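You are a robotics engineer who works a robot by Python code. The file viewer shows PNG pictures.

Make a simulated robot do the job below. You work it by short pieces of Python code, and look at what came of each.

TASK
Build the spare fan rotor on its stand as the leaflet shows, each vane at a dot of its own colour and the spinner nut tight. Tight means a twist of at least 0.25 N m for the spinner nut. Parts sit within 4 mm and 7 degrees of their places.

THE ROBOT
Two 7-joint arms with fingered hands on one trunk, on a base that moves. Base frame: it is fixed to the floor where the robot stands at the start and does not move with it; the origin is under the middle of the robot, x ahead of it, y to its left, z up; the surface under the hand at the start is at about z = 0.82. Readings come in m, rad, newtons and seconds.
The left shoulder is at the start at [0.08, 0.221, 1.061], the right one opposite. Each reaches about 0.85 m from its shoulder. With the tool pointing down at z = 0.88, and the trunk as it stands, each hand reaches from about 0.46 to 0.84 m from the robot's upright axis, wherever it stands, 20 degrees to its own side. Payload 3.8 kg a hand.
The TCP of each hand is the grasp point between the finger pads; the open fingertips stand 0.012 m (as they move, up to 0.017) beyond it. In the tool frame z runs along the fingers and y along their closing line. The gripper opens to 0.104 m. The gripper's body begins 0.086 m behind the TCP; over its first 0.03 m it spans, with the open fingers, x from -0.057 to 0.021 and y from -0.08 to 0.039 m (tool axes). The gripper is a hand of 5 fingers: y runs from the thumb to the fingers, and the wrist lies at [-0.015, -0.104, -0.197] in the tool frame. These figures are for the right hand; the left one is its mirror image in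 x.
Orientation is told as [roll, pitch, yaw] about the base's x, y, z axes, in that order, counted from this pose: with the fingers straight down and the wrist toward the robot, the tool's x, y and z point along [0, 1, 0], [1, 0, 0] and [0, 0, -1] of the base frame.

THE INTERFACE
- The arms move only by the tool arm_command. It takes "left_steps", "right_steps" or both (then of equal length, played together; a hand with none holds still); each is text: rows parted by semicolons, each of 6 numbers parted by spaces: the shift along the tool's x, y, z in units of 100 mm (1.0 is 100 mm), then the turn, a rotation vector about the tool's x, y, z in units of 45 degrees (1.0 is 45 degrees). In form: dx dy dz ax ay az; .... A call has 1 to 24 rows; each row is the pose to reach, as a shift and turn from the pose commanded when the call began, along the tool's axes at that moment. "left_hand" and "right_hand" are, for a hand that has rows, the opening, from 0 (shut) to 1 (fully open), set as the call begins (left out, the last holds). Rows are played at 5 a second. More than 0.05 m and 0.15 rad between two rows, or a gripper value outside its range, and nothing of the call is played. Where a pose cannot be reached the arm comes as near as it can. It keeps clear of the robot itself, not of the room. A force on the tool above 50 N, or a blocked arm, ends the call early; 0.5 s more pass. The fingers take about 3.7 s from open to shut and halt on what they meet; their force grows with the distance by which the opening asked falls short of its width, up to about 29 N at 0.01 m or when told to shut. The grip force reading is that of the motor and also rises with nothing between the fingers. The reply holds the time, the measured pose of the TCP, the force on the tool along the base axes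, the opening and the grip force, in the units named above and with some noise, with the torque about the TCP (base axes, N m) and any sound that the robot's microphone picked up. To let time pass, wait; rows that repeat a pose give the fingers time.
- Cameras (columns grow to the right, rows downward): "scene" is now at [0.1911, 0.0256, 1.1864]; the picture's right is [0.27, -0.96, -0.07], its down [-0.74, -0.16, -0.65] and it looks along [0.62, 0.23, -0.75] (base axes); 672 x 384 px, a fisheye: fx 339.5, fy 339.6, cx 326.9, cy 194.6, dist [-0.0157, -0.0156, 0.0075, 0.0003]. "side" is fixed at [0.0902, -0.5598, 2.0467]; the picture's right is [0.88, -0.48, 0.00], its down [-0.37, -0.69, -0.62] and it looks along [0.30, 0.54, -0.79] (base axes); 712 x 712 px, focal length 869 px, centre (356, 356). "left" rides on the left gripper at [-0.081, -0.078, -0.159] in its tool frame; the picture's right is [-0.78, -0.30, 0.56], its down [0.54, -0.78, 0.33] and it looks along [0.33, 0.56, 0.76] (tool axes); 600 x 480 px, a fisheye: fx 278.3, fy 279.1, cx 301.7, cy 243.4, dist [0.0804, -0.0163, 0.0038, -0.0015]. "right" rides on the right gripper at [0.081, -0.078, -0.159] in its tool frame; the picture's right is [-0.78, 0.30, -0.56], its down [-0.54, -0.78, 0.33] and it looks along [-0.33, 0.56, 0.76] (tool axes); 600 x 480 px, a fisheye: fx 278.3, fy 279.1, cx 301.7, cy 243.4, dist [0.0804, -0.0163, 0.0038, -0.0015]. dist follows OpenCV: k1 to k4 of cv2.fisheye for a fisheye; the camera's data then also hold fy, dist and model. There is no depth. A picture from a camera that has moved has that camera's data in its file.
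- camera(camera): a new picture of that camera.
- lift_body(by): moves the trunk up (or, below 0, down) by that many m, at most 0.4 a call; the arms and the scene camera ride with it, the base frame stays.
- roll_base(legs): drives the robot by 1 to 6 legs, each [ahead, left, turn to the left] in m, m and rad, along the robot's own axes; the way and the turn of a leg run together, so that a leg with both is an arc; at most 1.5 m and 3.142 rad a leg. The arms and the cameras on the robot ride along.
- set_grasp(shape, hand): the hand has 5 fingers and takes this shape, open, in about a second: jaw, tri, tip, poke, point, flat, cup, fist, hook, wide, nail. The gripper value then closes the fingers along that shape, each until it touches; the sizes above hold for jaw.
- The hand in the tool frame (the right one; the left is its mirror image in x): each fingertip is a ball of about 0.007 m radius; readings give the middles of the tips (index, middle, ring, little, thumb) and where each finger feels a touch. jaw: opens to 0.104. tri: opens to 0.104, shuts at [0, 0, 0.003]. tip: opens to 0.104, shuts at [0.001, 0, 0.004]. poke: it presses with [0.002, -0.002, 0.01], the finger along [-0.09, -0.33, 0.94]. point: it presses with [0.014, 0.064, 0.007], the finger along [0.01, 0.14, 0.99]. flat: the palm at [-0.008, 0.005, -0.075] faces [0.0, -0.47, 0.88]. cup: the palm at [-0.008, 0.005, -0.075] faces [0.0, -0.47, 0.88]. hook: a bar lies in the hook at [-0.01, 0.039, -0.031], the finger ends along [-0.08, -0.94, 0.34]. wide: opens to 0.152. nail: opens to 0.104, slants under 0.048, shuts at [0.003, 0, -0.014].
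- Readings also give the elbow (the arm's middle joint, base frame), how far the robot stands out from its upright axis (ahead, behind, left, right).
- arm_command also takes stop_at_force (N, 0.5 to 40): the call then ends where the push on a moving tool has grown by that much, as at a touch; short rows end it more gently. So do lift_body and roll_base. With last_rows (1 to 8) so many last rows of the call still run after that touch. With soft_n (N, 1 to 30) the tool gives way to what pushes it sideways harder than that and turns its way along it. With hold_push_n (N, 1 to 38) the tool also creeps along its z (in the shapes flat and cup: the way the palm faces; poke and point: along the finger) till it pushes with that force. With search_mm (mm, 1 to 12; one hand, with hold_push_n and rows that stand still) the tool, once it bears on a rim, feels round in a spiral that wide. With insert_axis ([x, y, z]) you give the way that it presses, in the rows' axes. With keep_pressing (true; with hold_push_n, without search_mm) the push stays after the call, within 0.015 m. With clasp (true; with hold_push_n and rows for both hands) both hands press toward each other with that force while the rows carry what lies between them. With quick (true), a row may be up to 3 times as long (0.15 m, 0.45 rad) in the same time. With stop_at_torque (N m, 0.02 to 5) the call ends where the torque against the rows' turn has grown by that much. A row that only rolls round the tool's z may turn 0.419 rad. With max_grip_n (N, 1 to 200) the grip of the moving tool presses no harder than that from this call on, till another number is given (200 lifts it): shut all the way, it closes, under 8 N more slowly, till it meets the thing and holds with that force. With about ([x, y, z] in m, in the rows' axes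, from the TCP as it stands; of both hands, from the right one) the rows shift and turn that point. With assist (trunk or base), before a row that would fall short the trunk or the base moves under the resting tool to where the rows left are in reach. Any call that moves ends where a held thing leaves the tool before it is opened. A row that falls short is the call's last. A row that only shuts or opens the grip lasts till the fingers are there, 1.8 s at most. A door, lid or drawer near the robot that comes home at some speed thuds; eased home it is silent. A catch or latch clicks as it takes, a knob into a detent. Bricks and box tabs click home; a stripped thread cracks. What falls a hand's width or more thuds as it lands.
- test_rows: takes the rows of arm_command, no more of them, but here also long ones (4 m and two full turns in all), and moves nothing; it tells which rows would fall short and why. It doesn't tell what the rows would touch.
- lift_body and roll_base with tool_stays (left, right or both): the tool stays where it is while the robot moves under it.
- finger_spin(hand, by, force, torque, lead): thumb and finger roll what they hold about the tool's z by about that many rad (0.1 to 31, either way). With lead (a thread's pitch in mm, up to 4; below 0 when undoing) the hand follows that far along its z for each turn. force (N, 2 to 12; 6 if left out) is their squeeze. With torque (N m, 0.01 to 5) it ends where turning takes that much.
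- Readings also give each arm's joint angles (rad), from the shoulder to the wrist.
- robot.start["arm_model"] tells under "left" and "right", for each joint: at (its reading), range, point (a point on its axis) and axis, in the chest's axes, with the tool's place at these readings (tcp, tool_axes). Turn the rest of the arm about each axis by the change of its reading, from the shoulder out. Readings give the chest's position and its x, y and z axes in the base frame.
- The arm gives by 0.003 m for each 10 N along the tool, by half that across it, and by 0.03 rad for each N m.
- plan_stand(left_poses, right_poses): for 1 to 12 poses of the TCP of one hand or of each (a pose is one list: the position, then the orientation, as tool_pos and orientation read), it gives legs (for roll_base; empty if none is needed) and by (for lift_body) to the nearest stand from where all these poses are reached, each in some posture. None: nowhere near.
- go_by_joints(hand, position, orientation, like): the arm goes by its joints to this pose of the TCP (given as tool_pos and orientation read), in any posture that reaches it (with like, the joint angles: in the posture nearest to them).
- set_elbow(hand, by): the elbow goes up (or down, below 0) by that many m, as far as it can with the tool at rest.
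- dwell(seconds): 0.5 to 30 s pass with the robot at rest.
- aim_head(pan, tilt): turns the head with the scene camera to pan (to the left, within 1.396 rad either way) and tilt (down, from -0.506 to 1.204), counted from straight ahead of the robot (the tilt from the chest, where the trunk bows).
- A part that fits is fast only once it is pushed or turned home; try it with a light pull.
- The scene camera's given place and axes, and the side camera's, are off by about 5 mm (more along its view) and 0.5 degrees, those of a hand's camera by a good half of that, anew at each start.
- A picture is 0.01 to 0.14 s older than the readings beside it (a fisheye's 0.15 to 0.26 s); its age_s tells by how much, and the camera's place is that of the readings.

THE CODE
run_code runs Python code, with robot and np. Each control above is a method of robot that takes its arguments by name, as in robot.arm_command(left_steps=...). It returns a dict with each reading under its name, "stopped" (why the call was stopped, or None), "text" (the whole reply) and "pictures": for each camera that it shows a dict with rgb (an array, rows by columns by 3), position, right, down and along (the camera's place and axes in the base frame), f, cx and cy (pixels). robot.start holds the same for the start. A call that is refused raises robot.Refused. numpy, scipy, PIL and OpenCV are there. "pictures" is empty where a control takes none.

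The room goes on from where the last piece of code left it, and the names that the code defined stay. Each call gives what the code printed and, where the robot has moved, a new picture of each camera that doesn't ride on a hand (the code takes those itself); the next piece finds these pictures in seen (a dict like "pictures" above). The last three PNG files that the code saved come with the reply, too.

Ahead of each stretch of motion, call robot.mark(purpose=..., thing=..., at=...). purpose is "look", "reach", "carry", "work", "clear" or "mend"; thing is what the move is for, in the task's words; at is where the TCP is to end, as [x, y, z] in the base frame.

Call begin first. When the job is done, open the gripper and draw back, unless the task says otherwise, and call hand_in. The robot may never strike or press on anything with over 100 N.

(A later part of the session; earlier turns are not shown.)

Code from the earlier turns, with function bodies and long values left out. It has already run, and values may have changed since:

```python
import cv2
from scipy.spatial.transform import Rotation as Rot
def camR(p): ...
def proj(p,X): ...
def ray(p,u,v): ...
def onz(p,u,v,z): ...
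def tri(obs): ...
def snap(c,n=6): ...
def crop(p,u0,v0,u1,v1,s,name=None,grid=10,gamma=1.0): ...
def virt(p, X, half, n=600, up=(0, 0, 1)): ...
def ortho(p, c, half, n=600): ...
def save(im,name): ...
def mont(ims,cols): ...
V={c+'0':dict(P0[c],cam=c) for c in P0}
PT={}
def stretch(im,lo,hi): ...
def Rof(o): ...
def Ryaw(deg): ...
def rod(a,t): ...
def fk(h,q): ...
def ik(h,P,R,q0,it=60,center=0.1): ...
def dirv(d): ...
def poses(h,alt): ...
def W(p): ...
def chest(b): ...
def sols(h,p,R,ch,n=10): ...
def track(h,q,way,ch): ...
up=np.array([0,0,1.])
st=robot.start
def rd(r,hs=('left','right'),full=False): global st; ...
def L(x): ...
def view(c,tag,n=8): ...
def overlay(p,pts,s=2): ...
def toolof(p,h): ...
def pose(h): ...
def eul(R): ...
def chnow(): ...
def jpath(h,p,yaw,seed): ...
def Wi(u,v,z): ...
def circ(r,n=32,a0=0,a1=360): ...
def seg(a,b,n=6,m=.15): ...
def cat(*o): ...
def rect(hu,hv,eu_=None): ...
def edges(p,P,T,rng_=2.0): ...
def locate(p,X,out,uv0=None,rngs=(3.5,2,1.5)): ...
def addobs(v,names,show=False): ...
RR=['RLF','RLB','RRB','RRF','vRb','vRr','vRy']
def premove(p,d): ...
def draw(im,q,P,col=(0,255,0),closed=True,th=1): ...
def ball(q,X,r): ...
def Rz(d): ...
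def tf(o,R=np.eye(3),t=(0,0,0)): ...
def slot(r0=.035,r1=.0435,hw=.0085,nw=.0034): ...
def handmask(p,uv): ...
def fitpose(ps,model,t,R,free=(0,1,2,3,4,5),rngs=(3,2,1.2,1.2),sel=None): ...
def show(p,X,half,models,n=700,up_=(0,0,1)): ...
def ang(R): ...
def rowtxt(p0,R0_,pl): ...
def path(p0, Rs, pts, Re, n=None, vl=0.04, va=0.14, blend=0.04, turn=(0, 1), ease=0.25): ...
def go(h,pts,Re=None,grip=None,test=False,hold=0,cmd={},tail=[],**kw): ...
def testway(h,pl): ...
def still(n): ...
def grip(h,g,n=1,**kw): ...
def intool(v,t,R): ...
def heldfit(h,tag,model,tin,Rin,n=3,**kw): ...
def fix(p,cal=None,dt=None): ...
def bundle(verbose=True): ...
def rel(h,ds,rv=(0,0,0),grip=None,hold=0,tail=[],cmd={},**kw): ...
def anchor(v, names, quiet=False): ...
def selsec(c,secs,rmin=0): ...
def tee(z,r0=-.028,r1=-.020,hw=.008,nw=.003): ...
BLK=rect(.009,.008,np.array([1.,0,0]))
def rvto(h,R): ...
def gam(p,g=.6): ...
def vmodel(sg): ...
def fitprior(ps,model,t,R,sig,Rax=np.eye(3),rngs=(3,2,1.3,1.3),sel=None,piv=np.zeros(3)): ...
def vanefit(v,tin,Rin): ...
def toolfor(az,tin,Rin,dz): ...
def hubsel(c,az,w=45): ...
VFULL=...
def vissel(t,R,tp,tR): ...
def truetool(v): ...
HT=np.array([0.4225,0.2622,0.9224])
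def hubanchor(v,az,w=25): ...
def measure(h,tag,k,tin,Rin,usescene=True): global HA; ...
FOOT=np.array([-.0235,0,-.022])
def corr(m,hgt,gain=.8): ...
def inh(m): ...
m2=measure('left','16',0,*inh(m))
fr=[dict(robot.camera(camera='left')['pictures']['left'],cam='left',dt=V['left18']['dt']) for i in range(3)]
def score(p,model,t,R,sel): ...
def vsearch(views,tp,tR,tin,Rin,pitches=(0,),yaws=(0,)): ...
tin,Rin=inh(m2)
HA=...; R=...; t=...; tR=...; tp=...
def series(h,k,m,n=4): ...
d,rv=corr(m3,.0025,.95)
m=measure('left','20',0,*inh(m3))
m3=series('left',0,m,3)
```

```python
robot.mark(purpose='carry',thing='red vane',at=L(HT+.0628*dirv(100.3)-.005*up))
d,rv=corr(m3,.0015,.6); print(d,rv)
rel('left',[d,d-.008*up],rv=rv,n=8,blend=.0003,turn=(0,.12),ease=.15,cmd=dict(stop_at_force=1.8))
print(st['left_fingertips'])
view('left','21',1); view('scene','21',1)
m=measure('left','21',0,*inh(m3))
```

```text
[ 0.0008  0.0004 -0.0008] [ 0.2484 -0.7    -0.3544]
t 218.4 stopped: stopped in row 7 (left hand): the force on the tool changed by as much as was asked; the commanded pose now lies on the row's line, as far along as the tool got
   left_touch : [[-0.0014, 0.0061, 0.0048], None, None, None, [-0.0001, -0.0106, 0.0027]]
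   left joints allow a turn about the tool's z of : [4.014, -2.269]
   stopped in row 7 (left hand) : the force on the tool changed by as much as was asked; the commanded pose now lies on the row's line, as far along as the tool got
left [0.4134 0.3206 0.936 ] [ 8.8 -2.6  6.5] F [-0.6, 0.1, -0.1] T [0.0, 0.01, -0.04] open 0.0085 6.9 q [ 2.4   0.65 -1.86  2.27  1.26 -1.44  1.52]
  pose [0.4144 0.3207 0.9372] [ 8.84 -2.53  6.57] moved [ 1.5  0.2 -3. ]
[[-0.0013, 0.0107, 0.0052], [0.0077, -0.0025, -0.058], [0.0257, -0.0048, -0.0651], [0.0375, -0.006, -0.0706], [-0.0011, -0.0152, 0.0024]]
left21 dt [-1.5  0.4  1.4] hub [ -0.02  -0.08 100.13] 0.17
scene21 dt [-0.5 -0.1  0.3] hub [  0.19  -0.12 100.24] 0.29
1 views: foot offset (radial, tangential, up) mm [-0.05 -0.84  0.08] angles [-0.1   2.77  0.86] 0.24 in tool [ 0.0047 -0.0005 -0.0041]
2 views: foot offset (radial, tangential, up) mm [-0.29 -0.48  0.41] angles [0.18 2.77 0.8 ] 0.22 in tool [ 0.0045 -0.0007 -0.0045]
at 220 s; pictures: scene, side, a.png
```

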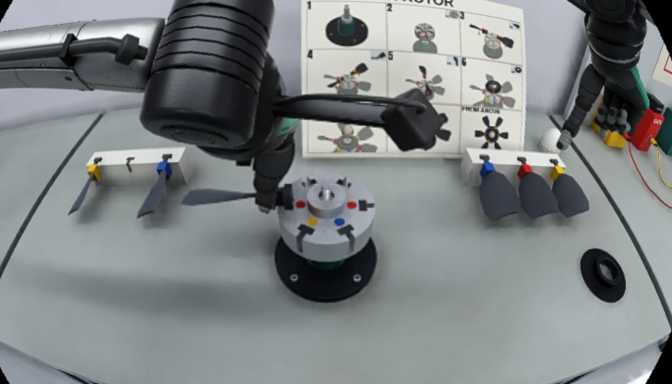

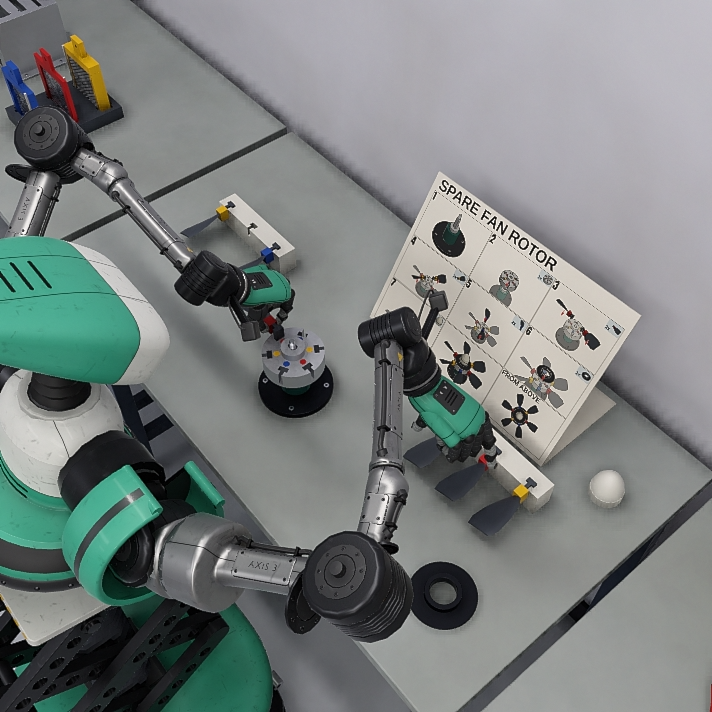

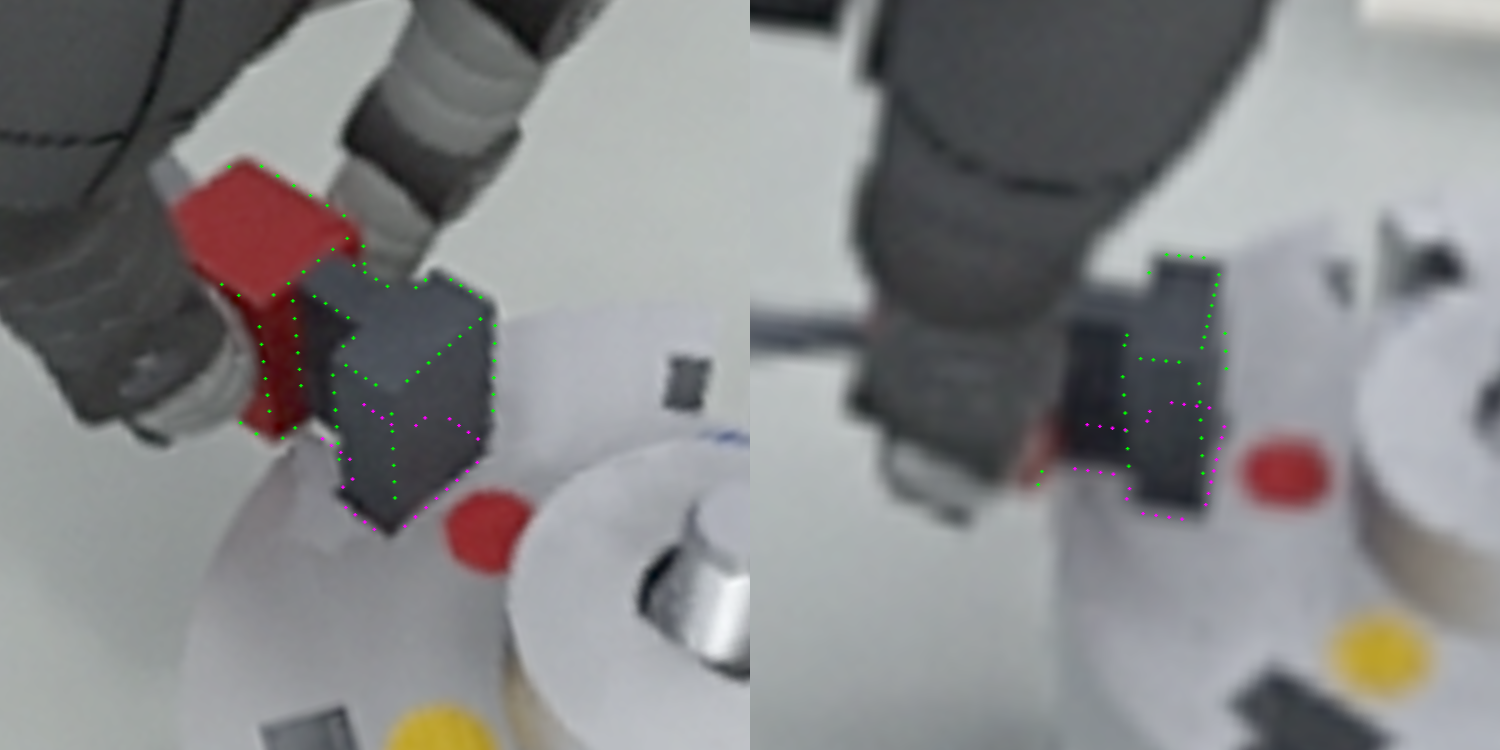

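```python
m3=series('left',0,m,2)
d,rv=corr(m3,.0000,.3); print(d,rv)
rel('left',[d],rv=rv,n=2)
view('left','22',1); view('scene','22',1)
m=measure('left','22',0,*inh(m3))
p=fix(V['left14']); 
def orthoR(p,c,az,half,n=700):
    g=(np.arange(n)-(n-1)/2)*2*half/n; P=np.array(c)+g[None,:,None]*dirv(az)-g[:,None,None]*dirv(az+90); uv=proj(p,P).astype(np.float32)
    im=cv2.remap(p['rgb'],uv[...,0],uv[...,1],cv2.INTER_CUBIC)
    for k in range(-int(half*1000),int(half*1000)+1):
        x=int(round((n-1)/2+k*.001*n/2/half)); l=20 if k%5==0 else 8; cv2.line(im,(x,0),(x,l),(255,0,0)); cv2.line(im,(0,x),(l,x),(255,0,0))
    return im
save(mont([orthoR(p,HT+.045*dirv(221.93),221.93,.0175),orthoR(p,HT+.045*dirv(161.93),161.93,.0175),orthoR(fix(V['left4']),PT['vLb']-.0178*dirv(190.9)+.0008*up,190.9,.0175),orthoR(fix(V['left10']),PT['vLb']-.0178*dirv(190.9)+.0008*up,190.9,.0175)],2),'b.png')
```

```text
x dt [-1.6  0.4  1.5] hub [ -0.04  -0.03 100.09] 0.18
0.67 [ 0.2 -0.4  0.1] [-0.11  2.51 -0.82] [ 0.0049 -0.0003 -0.0042]
0.66 [ 0.2 -0.5  0.1] [-0.26  2.36 -0.71] [ 0.0048 -0.0004 -0.0042]
[-0.0004 -0.0005  0.0002] [0.7119 0.1782 0.2283]
t 225.4 stopped: None
   left_touch : [[-0.0008, 0.0059, 0.005], None, None, None, [-0.0002, -0.0106, 0.0029]]
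   left joints allow a turn about the tool's z of : [4.014, -2.269]
left [0.4124 0.3196 0.9362] [ 9.6 -2.3  6.5] F [-0.3, -0.3, -0.5] T [-0.01, -0.01, 0.0] open 0.0085 7.0 q [ 2.4   0.64 -1.86  2.27  1.27 -1.45  1.52]
  pose [0.4143 0.3196 0.9368] [ 9.52 -2.48  6.64] moved [-0.3 -1.1 -0.3]
left22 dt [-2.4  0.9  1.4] hub [ -0.03   0.03 100.15] 0.17
scene22 dt [-0.5 -0.   0.4] hub [  0.21  -0.11 100.2 ] 0.26
1 views: foot offset (radial, tangential, up) mm [-0.23  0.29 -0.8 ] angles [-0.58  1.39  0.52] 0.24 in tool [ 0.0046 -0.0005 -0.0041]
2 views: foot offset (radial, tangential, up) mm [-0.37  0.54 -0.56] angles [-0.34  1.19  0.79] 0.27 in tool [ 0.0044 -0.0008 -0.0045]
at 227 s; pictures: scene, side, a.png, b.png
```

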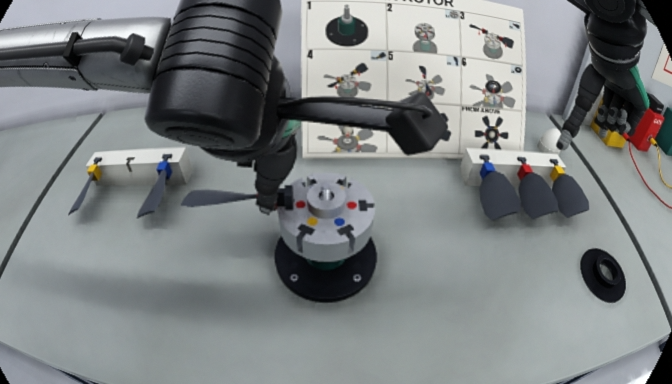

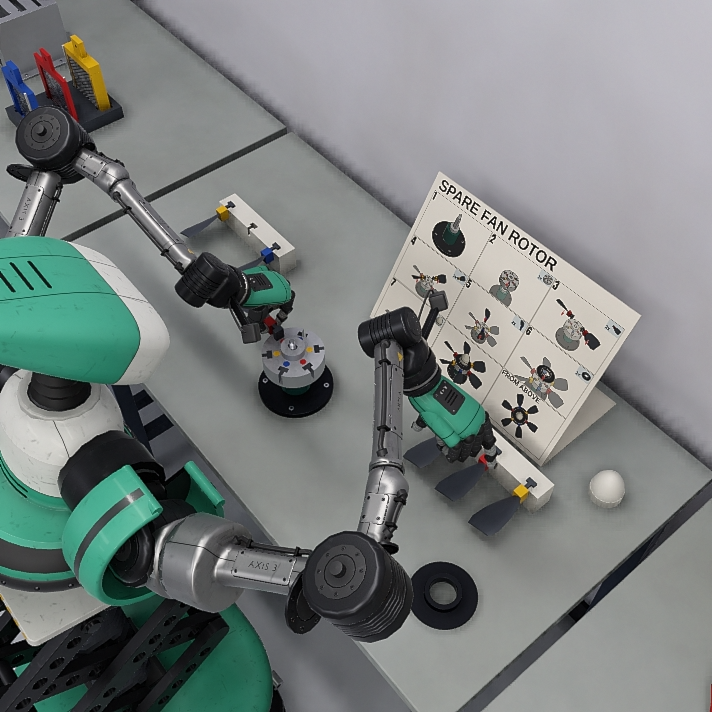

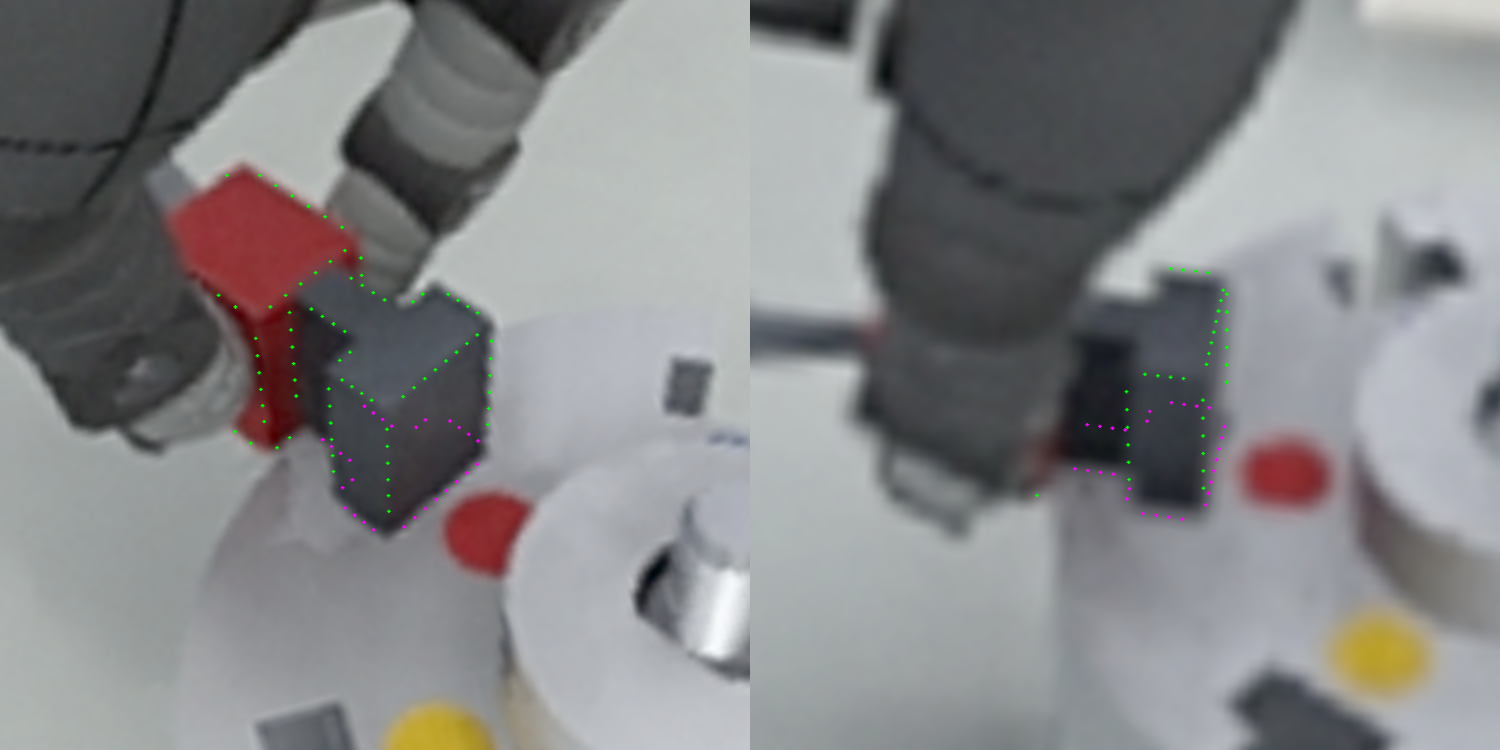

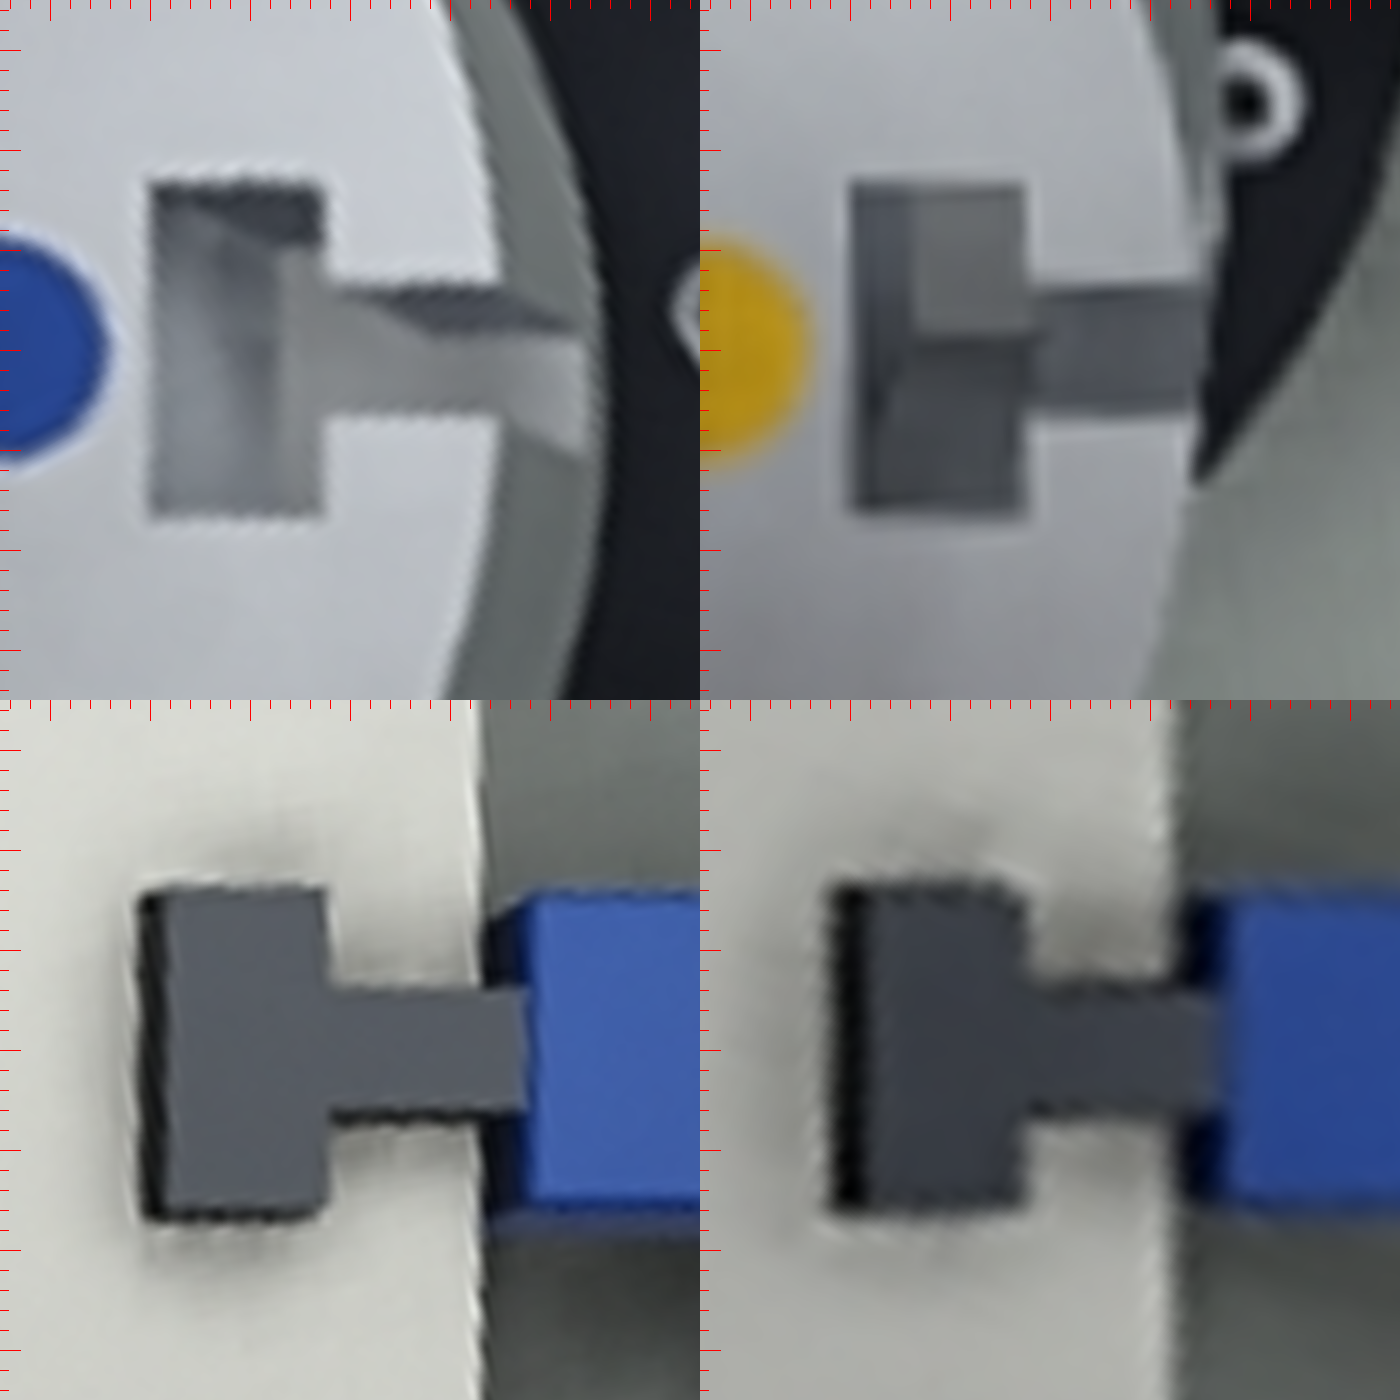

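```python
TEE=tee(0,-.027,-.019); VANE=cat(BLK,TEE)
BOX=[([-.009,-.008,-.022],[.009,.008,0]),([-.019,-.003,-.022],[-.009,.003,0]),([-.027,-.008,-.022],[-.019,.008,0])]
vert=[seg([x,y,0],[x,y,-.019],6) for x,ys in [(-.027,.008),(-.019,.008),(-.009,.008),(-.009,.003)] for y in (ys,-ys)]
VFULL=cat(BLK,TEE,*vert,seg([-.009,.008,-.022],[.009,.008,-.022]),seg([-.009,-.008,-.022],[.009,-.008,-.022]),seg([-.009,.008,-.022],[-.009,.003,-.022],2,.3),seg([-.009,-.008,-.022],[-.009,-.003,-.022],2,.3))
FOOT=np.array([-.023,0,-.022]); RS=.0394; RB=.0624
HUB=cat(*[tf(cat(slot(.035,.0438,.0084,.0034),tf(circ(.0055,16),t=[.0275,0,0.0003])),Rz(60*k)) for k in range(6)],circ(.0525,48,3,363))
vissel0=vissel
def vissel(t,R,tp,tR):
    f=vissel0(t,R,tp,tR)
    def g(p,P):
        d=p['position']-P; k=np.maximum(0,(HT[2]-P[:,2])/d[:,2]); Q=P+d*k[:,None]
        return f(p,P)&~((P[:,2]<HT[2])&((np.hypot(*(Q-HT)[:,:2].T)<.053)|(np.hypot(*(P-HT)[:,:2].T)<.0525)))
    return g
def footoff(t,R,az): return Rz(az).T@(t+R@FOOT-HT)-[RS,0,0]
def measure(h,tag,k,tin,Rin,usescene=True,search=False):
    global HA
    p,HA=hubanchor(h+tag,HA+60*k); az=HA+60*k; ps,_=hubanchor('scene'+tag,az)
    tp,tR=truetool(h+tag); t0,R0_=tp+tR@tin,tR@Rin
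    if search: _,t0,R0_,_=vsearch([gam(p)],tp,tR,tin,Rin,(0,4),(-4,0,4))
    sel=vissel(t0,R0_,tp,tR); out=[]
    for views in [[gam(p)],[gam(p),gam(ps)]]:
        t,R,e=fitprior(views,VFULL,t0,R0_,np.array([.001,.0015,.0005,.03,.04,.04]),tR,piv=np.array([0,0,-.01]),sel=sel)
        print(len(views),'views: foot (rad, tan, up) mm',(footoff(t,R,az)*1000).round(2),'angles',ang(Rz(az).T@R),round(e,2),'in tool',tR.T@(t-tp)); out.append((t,R))
    t,R=out[1 if usescene else 0]; ims=[]
    for q in (p,ps):
        P,T=tf(VFULL,R,t); m=sel(q,P); ims.append(show(gam(q),HT+.048*dirv(az)+.008*up,.04,[(P[m],T[m]),tf(slot(),Rz(az),HT)],650))
    save(mont(ims,2),'a.png'); return t,R,tp,tR,az
def corr(m,hgt,gain=.8,off=(0,0)):
    t,R,tp,tR,az=m; rv=Rot.from_matrix(Rz(az)@R.T).as_rotvec()*gain; Q=Rot.from_rotvec(rv).as_matrix()
    f=t+R@FOOT; ft=HT+(RS+off[0])*dirv(az)+off[1]*dirv(az+90)+hgt*up
    return ft+Q@(tp-f)-tp,np.degrees(rv)
rel('left',[-.012*up],n=8,ease=.3,cmd=dict(stop_at_force=2))
view('left','23',1); view('scene','23',1)
m=measure('left','23',0,*inh(m))
```

```text
t 231.7 stopped: None
   left_touch : [[-0.0011, 0.0065, 0.005], None, None, None, [0.0, -0.0094, 0.0031]]
   left joints allow a turn about the tool's z of : [4.189, -2.094]
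left [0.4138 0.3196 0.9241] [ 9.6 -2.3  6.5] F [1.2, -0.6, 0.2] T [-0.02, -0.01, 0.0] open 0.0085 6.8 q [ 2.38  0.63 -1.87  2.28  1.24 -1.44  1.54]
  pose [0.4128 0.32   0.9255] [ 9.49 -2.41  6.64] moved [ -1.4   0.5 -11.3]
left23 dt [-1.1  0.6  1.5] hub [ -0.02   0.02 100.21] 0.17
scene23 dt [-0.6 -0.1  0.4] hub [  0.24  -0.1  100.24] 0.23
1 views: foot (rad, tan, up) mm [  0.11  -0.05 -11.83] angles [-0.43  0.9   1.97] 0.19 in tool [ 0.0043 -0.0007 -0.0046]
2 views: foot (rad, tan, up) mm [ -0.34   0.44 -11.31] angles [-0.18  1.09  1.79] 0.19 in tool [ 0.004  -0.001  -0.0051]
at 234 s; pictures: scene, side, a.png
```

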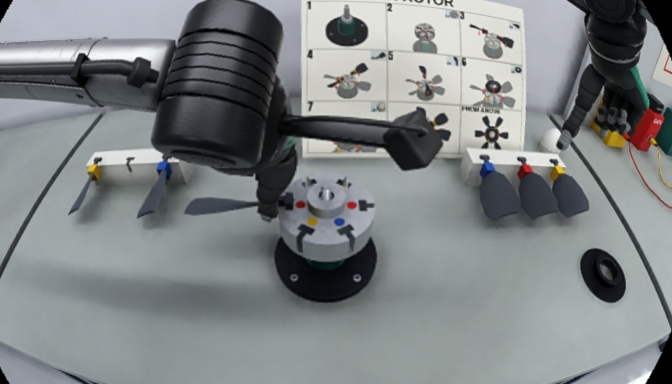

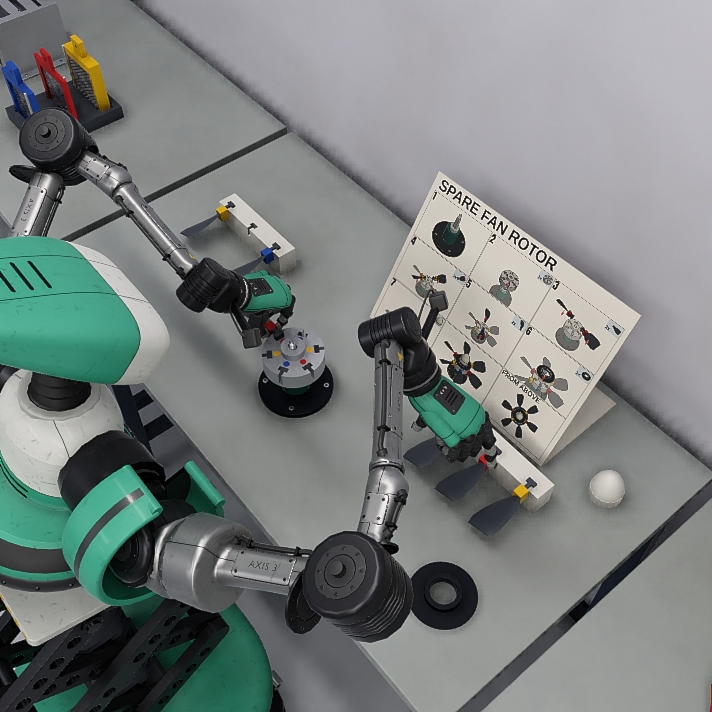

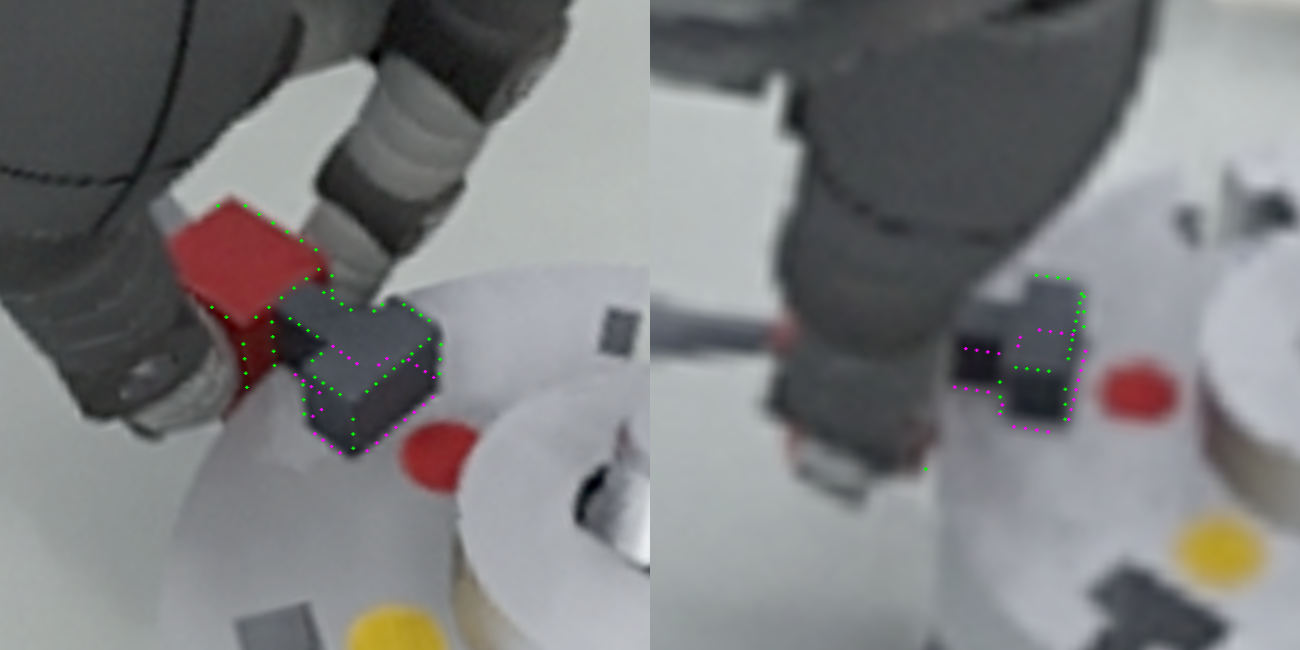

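```python
rel('left',[-.015*up],n=8,ease=.2,cmd=dict(stop_at_force=3.5))
print(st['left_fingertips'])
view('left','24',1); view('scene','24',1)
m=measure('left','24',0,*inh(m))
```

```text
t 238.3 stopped: stopped in row 8 (left hand): the force on the tool changed by as much as was asked; the commanded pose now lies on the row's line, as far along as the tool got
   left_touch : [[-0.0012, 0.0069, 0.0039], None, None, None, [0.0002, -0.0091, 0.0028]]
   left joints allow a turn about the tool's z of : [4.189, -2.094]
   stopped in row 8 (left hand) : the force on the tool changed by as much as was asked; the commanded pose now lies on the row's line, as far along as the tool got
left [0.4141 0.321  0.9141] [ 9.5 -2.3  6.5] F [-0.4, -0.3, 1.5] T [-0.04, -0.02, 0.02] open 0.0077 7.2 q [ 2.35  0.63 -1.89  2.28  1.2  -1.44  1.56]
  pose [0.4135 0.3195 0.9151] [ 9.55 -2.43  6.59] moved [ 0.5 -0.5 -9.9]
[[-0.0013, 0.0107, 0.0052], [0.0078, -0.0025, -0.0577], [0.0257, -0.0048, -0.0651], [0.0375, -0.006, -0.0706], [0.0002, -0.0156, 0.0037]]
left24 dt [-1.   1.1  1. ] hub [  0.02   0.   100.09] 0.11
scene24 dt [-0.4 -0.1  0.4] hub [  0.23  -0.11 100.15] 0.3
1 views: foot (rad, tan, up) mm [ -0.21  -0.27 -22.52] angles [-0.65  0.19  0.77] 0.12 in tool [ 0.0039 -0.0006 -0.0052]
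2 views: foot (rad, tan, up) mm [ -0.24  -0.3  -22.49] angles [-0.68  0.27  0.88] 0.13 in tool [ 0.0039 -0.0006 -0.0052]
at 240 s; pictures: scene, side, a.png
```

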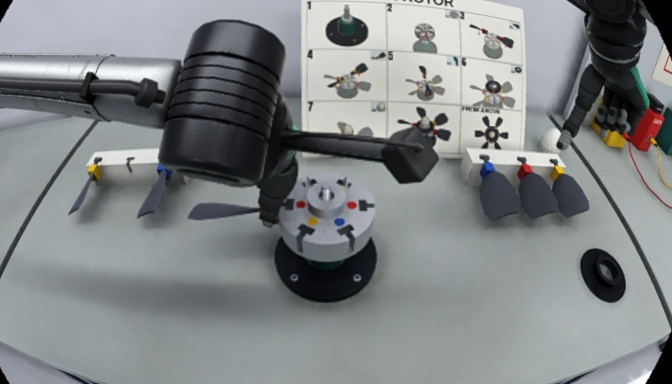

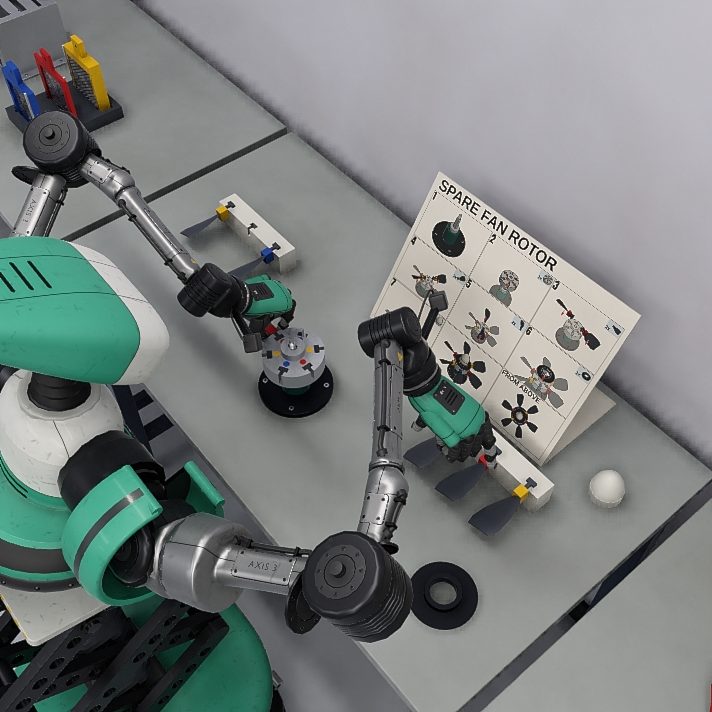

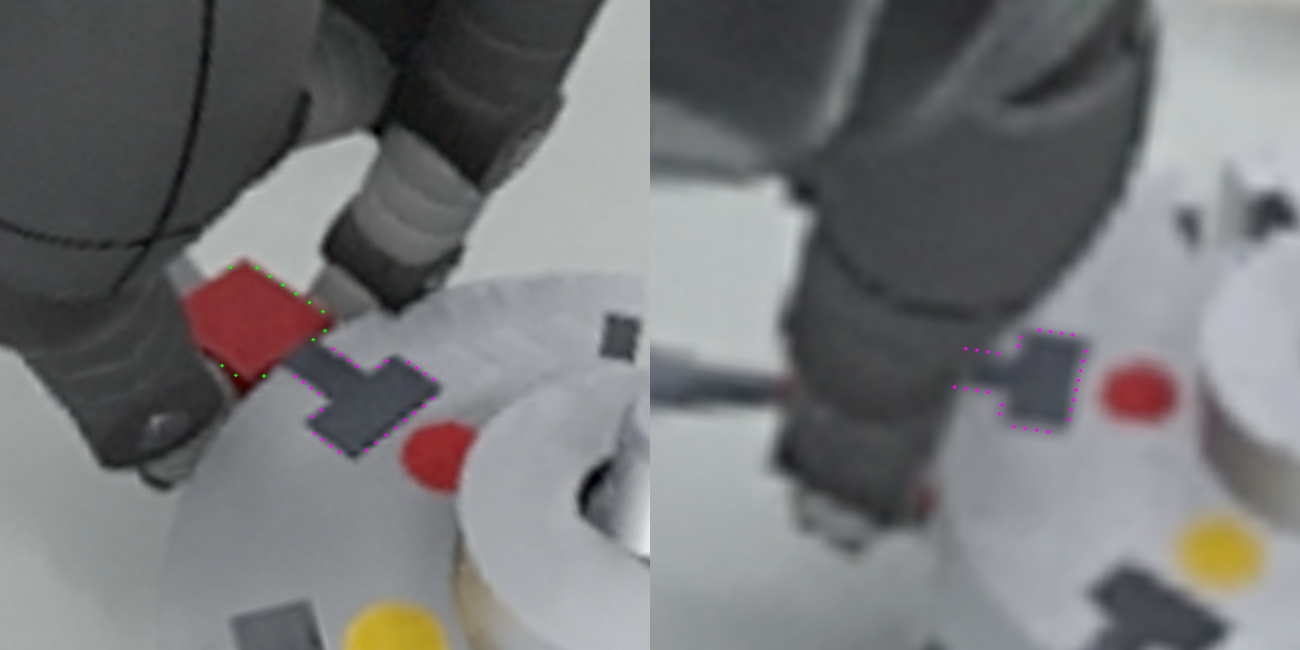

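```python
FILLED=[101]
YP={'left':100.9,'right':-79.1}
NAME={'r':'red vane','y':'yellow vane','b':'blue vane'}
def vpt(h,c): return PT['v'+h[0].upper()+c]
def release(h,thing):
    p0,_=pose(h); robot.mark(purpose='clear',thing=thing,at=L(p0+.05*up))
    grip(h,.29,1); assert st[h+'_opening']>.022
def tohover(h,c,n=None):
    p0,_=pose(h); g=vpt(h,c); robot.mark(purpose='reach',thing=NAME[c],at=L(g-.006*up))
    go(h,[np.r_[p0[:2],.985],g+.085*up,g+.016*up],Ryaw(YP[h]),blend=.035,turn=(.1,.88),n=n)
release('left','red vane'); tohover('left','y')
g=vpt('right','r'); robot.mark(purpose='reach',thing='red vane',at=L(g-.006*up))
go('right',[g+.07*up,g+.016*up],Ryaw(YP['right']),grip=.29,n=13,turn=(0,.8))
print(st['right_fingertips'])
view('right','25',2); view('left','25',2)
save(overlay(fix(V['right25']),PT),'a.png')
```

```text
t 244.2 stopped: None
   left_mean force : [0.23, 0.03, 0.44]
   right_mean force : [-0.05, 0.07, -0.05]
   left joints allow a turn about the tool's z of : [4.189, -2.094]
left [0.4119 0.3198 0.9137] [ 9.6 -2.3  6.5] F [-0.2, -0.1, 0.5] T [0.01, 0.0, -0.01] open 0.0302 0.0 q [ 2.35  0.63 -1.89  2.29  1.2  -1.44  1.56]
  tips [[0.0005, 0.023, 0.0032], [0.0077, -0.0046, -0.051], [0.0252, -0.007, -0.0584], [0.037, -0.0081, -0.0635], [-0.0007, -0.023, 0.0029]]
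t 250.0 stopped: None
   left joints allow a turn about the tool's z of : [3.665, -1.222]
left [0.4701 0.6841 0.8896] [ -0.1   0.  101. ] F [0.5, 0.0, 1.3] T [-0.01, -0.01, 0.03] open 0.0299 0.0 q [ 2.26  0.92 -2.11  1.53  1.28 -1.74  2.08]
  pose [0.4696 0.685  0.8916] [  0.02  -0.11 100.9 ] err [-1.3  1.2  0.6]
t 254.2 stopped: None
   right joints allow a turn about the tool's z of : [1.222, -4.014]
right [ 0.6117 -0.0398  0.8915] [  0.1   0.1 -78.7] F [-0.5, 0.9, 0.0] T [0.0, 0.02, 0.01] open 0.0291 0.1 q [ 2.28  0.76 -2.13  1.56  1.41 -1.76  2.24]
  pose [ 0.6091 -0.0375  0.8919] [  0.01   0.11 -78.91] err [-0.   0.3  1.1]
[[0.0002, 0.0207, 0.0034], [-0.0084, -0.0042, -0.0462], [-0.025, -0.0076, -0.0554], [-0.0362, -0.0077, -0.0621], [0.0, -0.0228, 0.0031]]
at 254 s; pictures: scene, side, a.png
```

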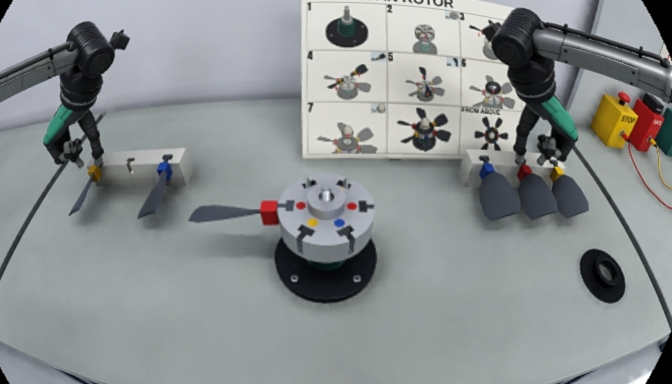

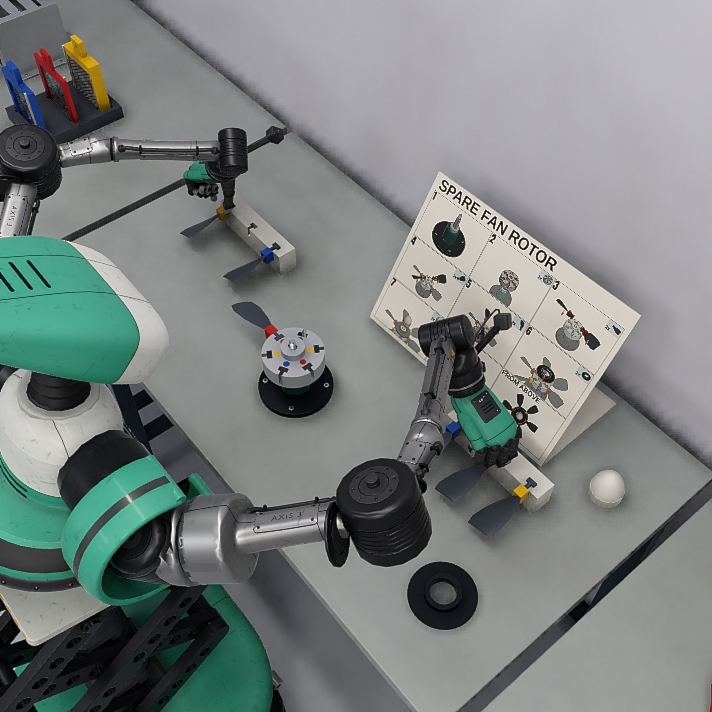

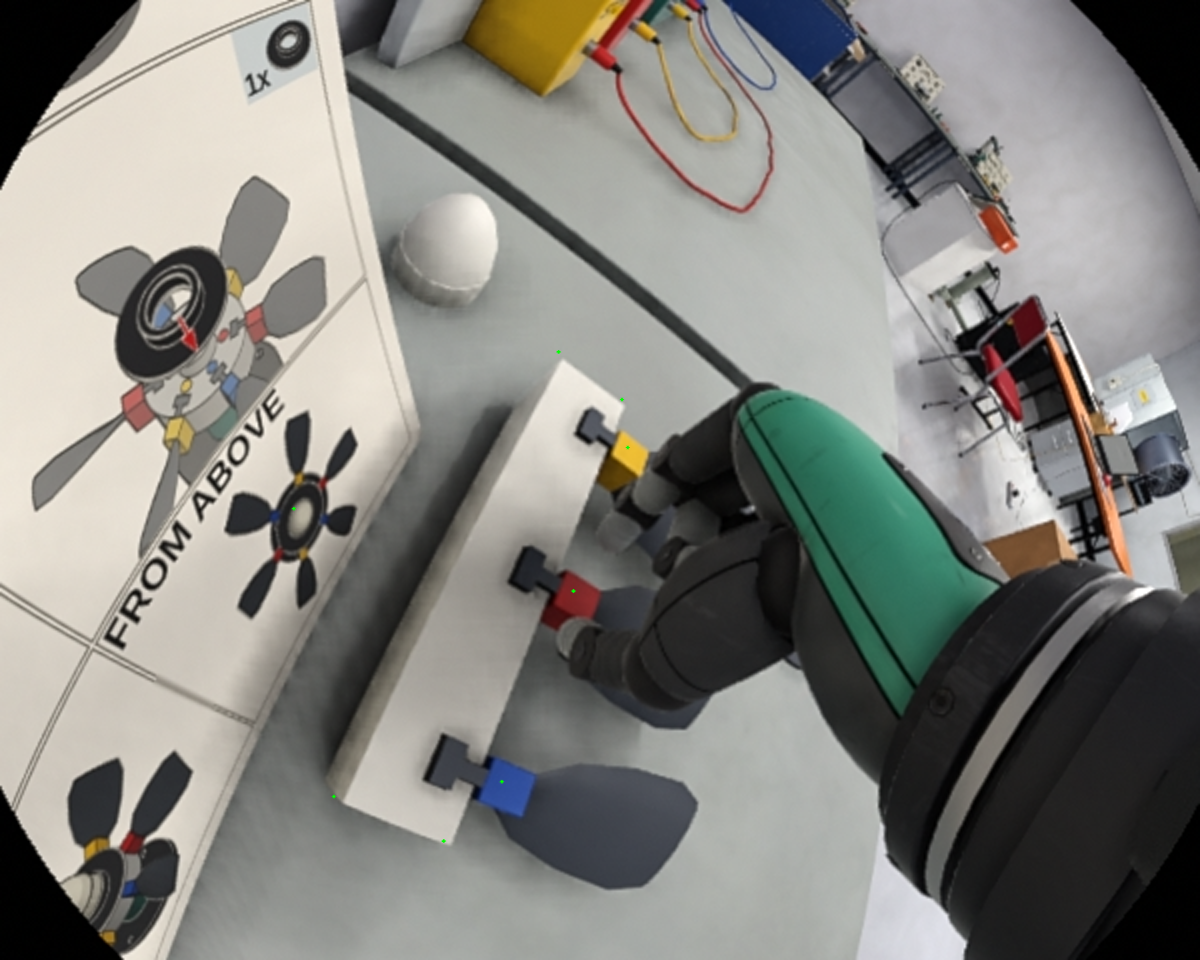

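```python
V['right25']['dt']=np.array([.001,-.002,.001,0,0,0]); anchor('right25',['RLF','RRF','vRr','vRb','vRy'])
anchor('left25',['LLF','LRF','vLb','vLy'])
addobs('right25',RR); addobs('left25',['LLF','LRF','LLB','LRB','vLb','vLy'])
old=PT['collar'].copy(); bundle(['collar','vRr','vRy','vRb','vLy','vLb']); HT=HT+PT['collar']-old; print(HT)
ims=[]
for h,c in [('left','y'),('right','r')]:
    v=h+'25'; tp,tR=truetool(v); tips=np.array(st[h+'_fingertips']); q=virt(gam(fix(V[v])),tp,.04,700,up=-tR[:,2]); im=q['rgb']
    for j in (0,4): draw(im,q,ball(q,tp+tR@tips[j],.007))
    for u,w in proj(q,tf(VANE,Rz(190.9)@Rot.from_euler('y',2.5,degrees=True).as_matrix(),vpt(h,c))[0]): cv2.circle(im,(int(u),int(w)),1,(255,0,255),-1)
    ims.append(im); print(h,tR.T@(vpt(h,c)-tp))
save(mont(ims,2),'a.png')
```

```text
right25 dt [ 3.3 -0.2  1.1 -0.2 -0.1 -0.3] ['RLF', 'RRF', 'vRr', 'vRy'] max 0.26
left25 dt [ 0.1 -1.6 -0.3 -0.  -0.   0.1] ['LLF', 'vLy'] max 0.34
right25 RLF:[-0.1 -0.1] e0.10 w1.0 RLB:[-0.2 -0.1] e0.10 w1.0 RRB:[-0.1  0.1] e0.06 w1.0 RRF:[0.3 0.2] e0.14 w1.0 vRb:[-0.3  0.1] e0.50 w1.0 vRr:[-0.2  0.1] e0.44 w0.9 vRy:[0.2 0. ] e0.25 w1.0
left25 LLF:[ 0.3 -0.1] e0.14 w0.4 LRF:[0. 0.] e0.00 w0.0 LLB:[-0.  -0.2] e0.12 w0.9 LRB:[0. 0.] e0.00 w0.0 vLb:[0. 0.] e0.00 w0.0 vLy:[-0.2  0.2] e0.40 w1.0
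cost 137.0 left0:0.09[-0.4  1.8  0.8] right0:0.16[ 0.1 -0.3 -0.4] scene0:0.23[-0.6  0.   0.5] side0:0.17[-0. -0. -0.] left1:0.22[ 0.2 -0.3 -0.8] right1:0.16[ 0.5 -1.3  0.1] scene1:0.11[ 0.   0.2 -0.3] side1:0.10[0. 0. 0.] right2:0.19[-0.5  1.3 -0.5] left2:0.14[ 0.5  0.5 -0.6] side3:0.07[0. 0. 0.] left3:0.06[-1.  -0.2  0.1] left4:0.05[ 0.2 -0.5 -0.3] left7:0.06[-0.6 -1.4  0.7] scene7:0.13[ 0.2 -0.1 -0.1] side7:0.08[-0. -0. -0.] left10:0.06[-0.5  1.6 -0.1] scene10:0.18[ 0.4 -0.  -0.1] right25:0.07[ 2.  -0.2  0.8] left25:0.10[ 0.1 -0.6 -0. ]
left [ 0.0018 -0.0026  0.0024  0.0009  0.0012  0.0013] +- [0.0013 0.0011 0.0011 0.0006 0.0006 0.0007]
right [-0.002   0.0002 -0.0049 -0.0006  0.0016 -0.0086] +- [0.0013 0.0011 0.0011 0.0009 0.0008 0.0008]
scene [-0.0069 -0.004   0.0035 -0.0034  0.0004  0.007 ] +- [0.0016 0.001  0.0009 0.0008 0.0011 0.001 ]
side [ 0.0078 -0.0048 -0.0019 -0.0033  0.0015 -0.002 ] +- [0.0013 0.0013 0.0012 0.0021 0.0021 0.0022]
collar [0.4219 0.263  0.8918] [0.0005 0.0005 0.0008]
vRb [0.5944 0.0365 0.875 ] [0.0007 0.0007 0.0007]
vRr [ 0.6086 -0.0371  0.8749] [0.0007 0.0007 0.0007]
vRy [ 0.6226 -0.1108  0.8749] [0.0008 0.0008 0.0007]
vLy [0.4705 0.6843 0.8751] [0.0006 0.0006 0.0007]
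vLb [0.4984 0.5372 0.8748] [0.0005 0.0005 0.0007]
[0.4221 0.2628 0.9225]
left [-0.0008 -0.0003  0.0165]
right [-0.0024 -0.0011  0.0179]
at 254 s; pictures: a.png
```

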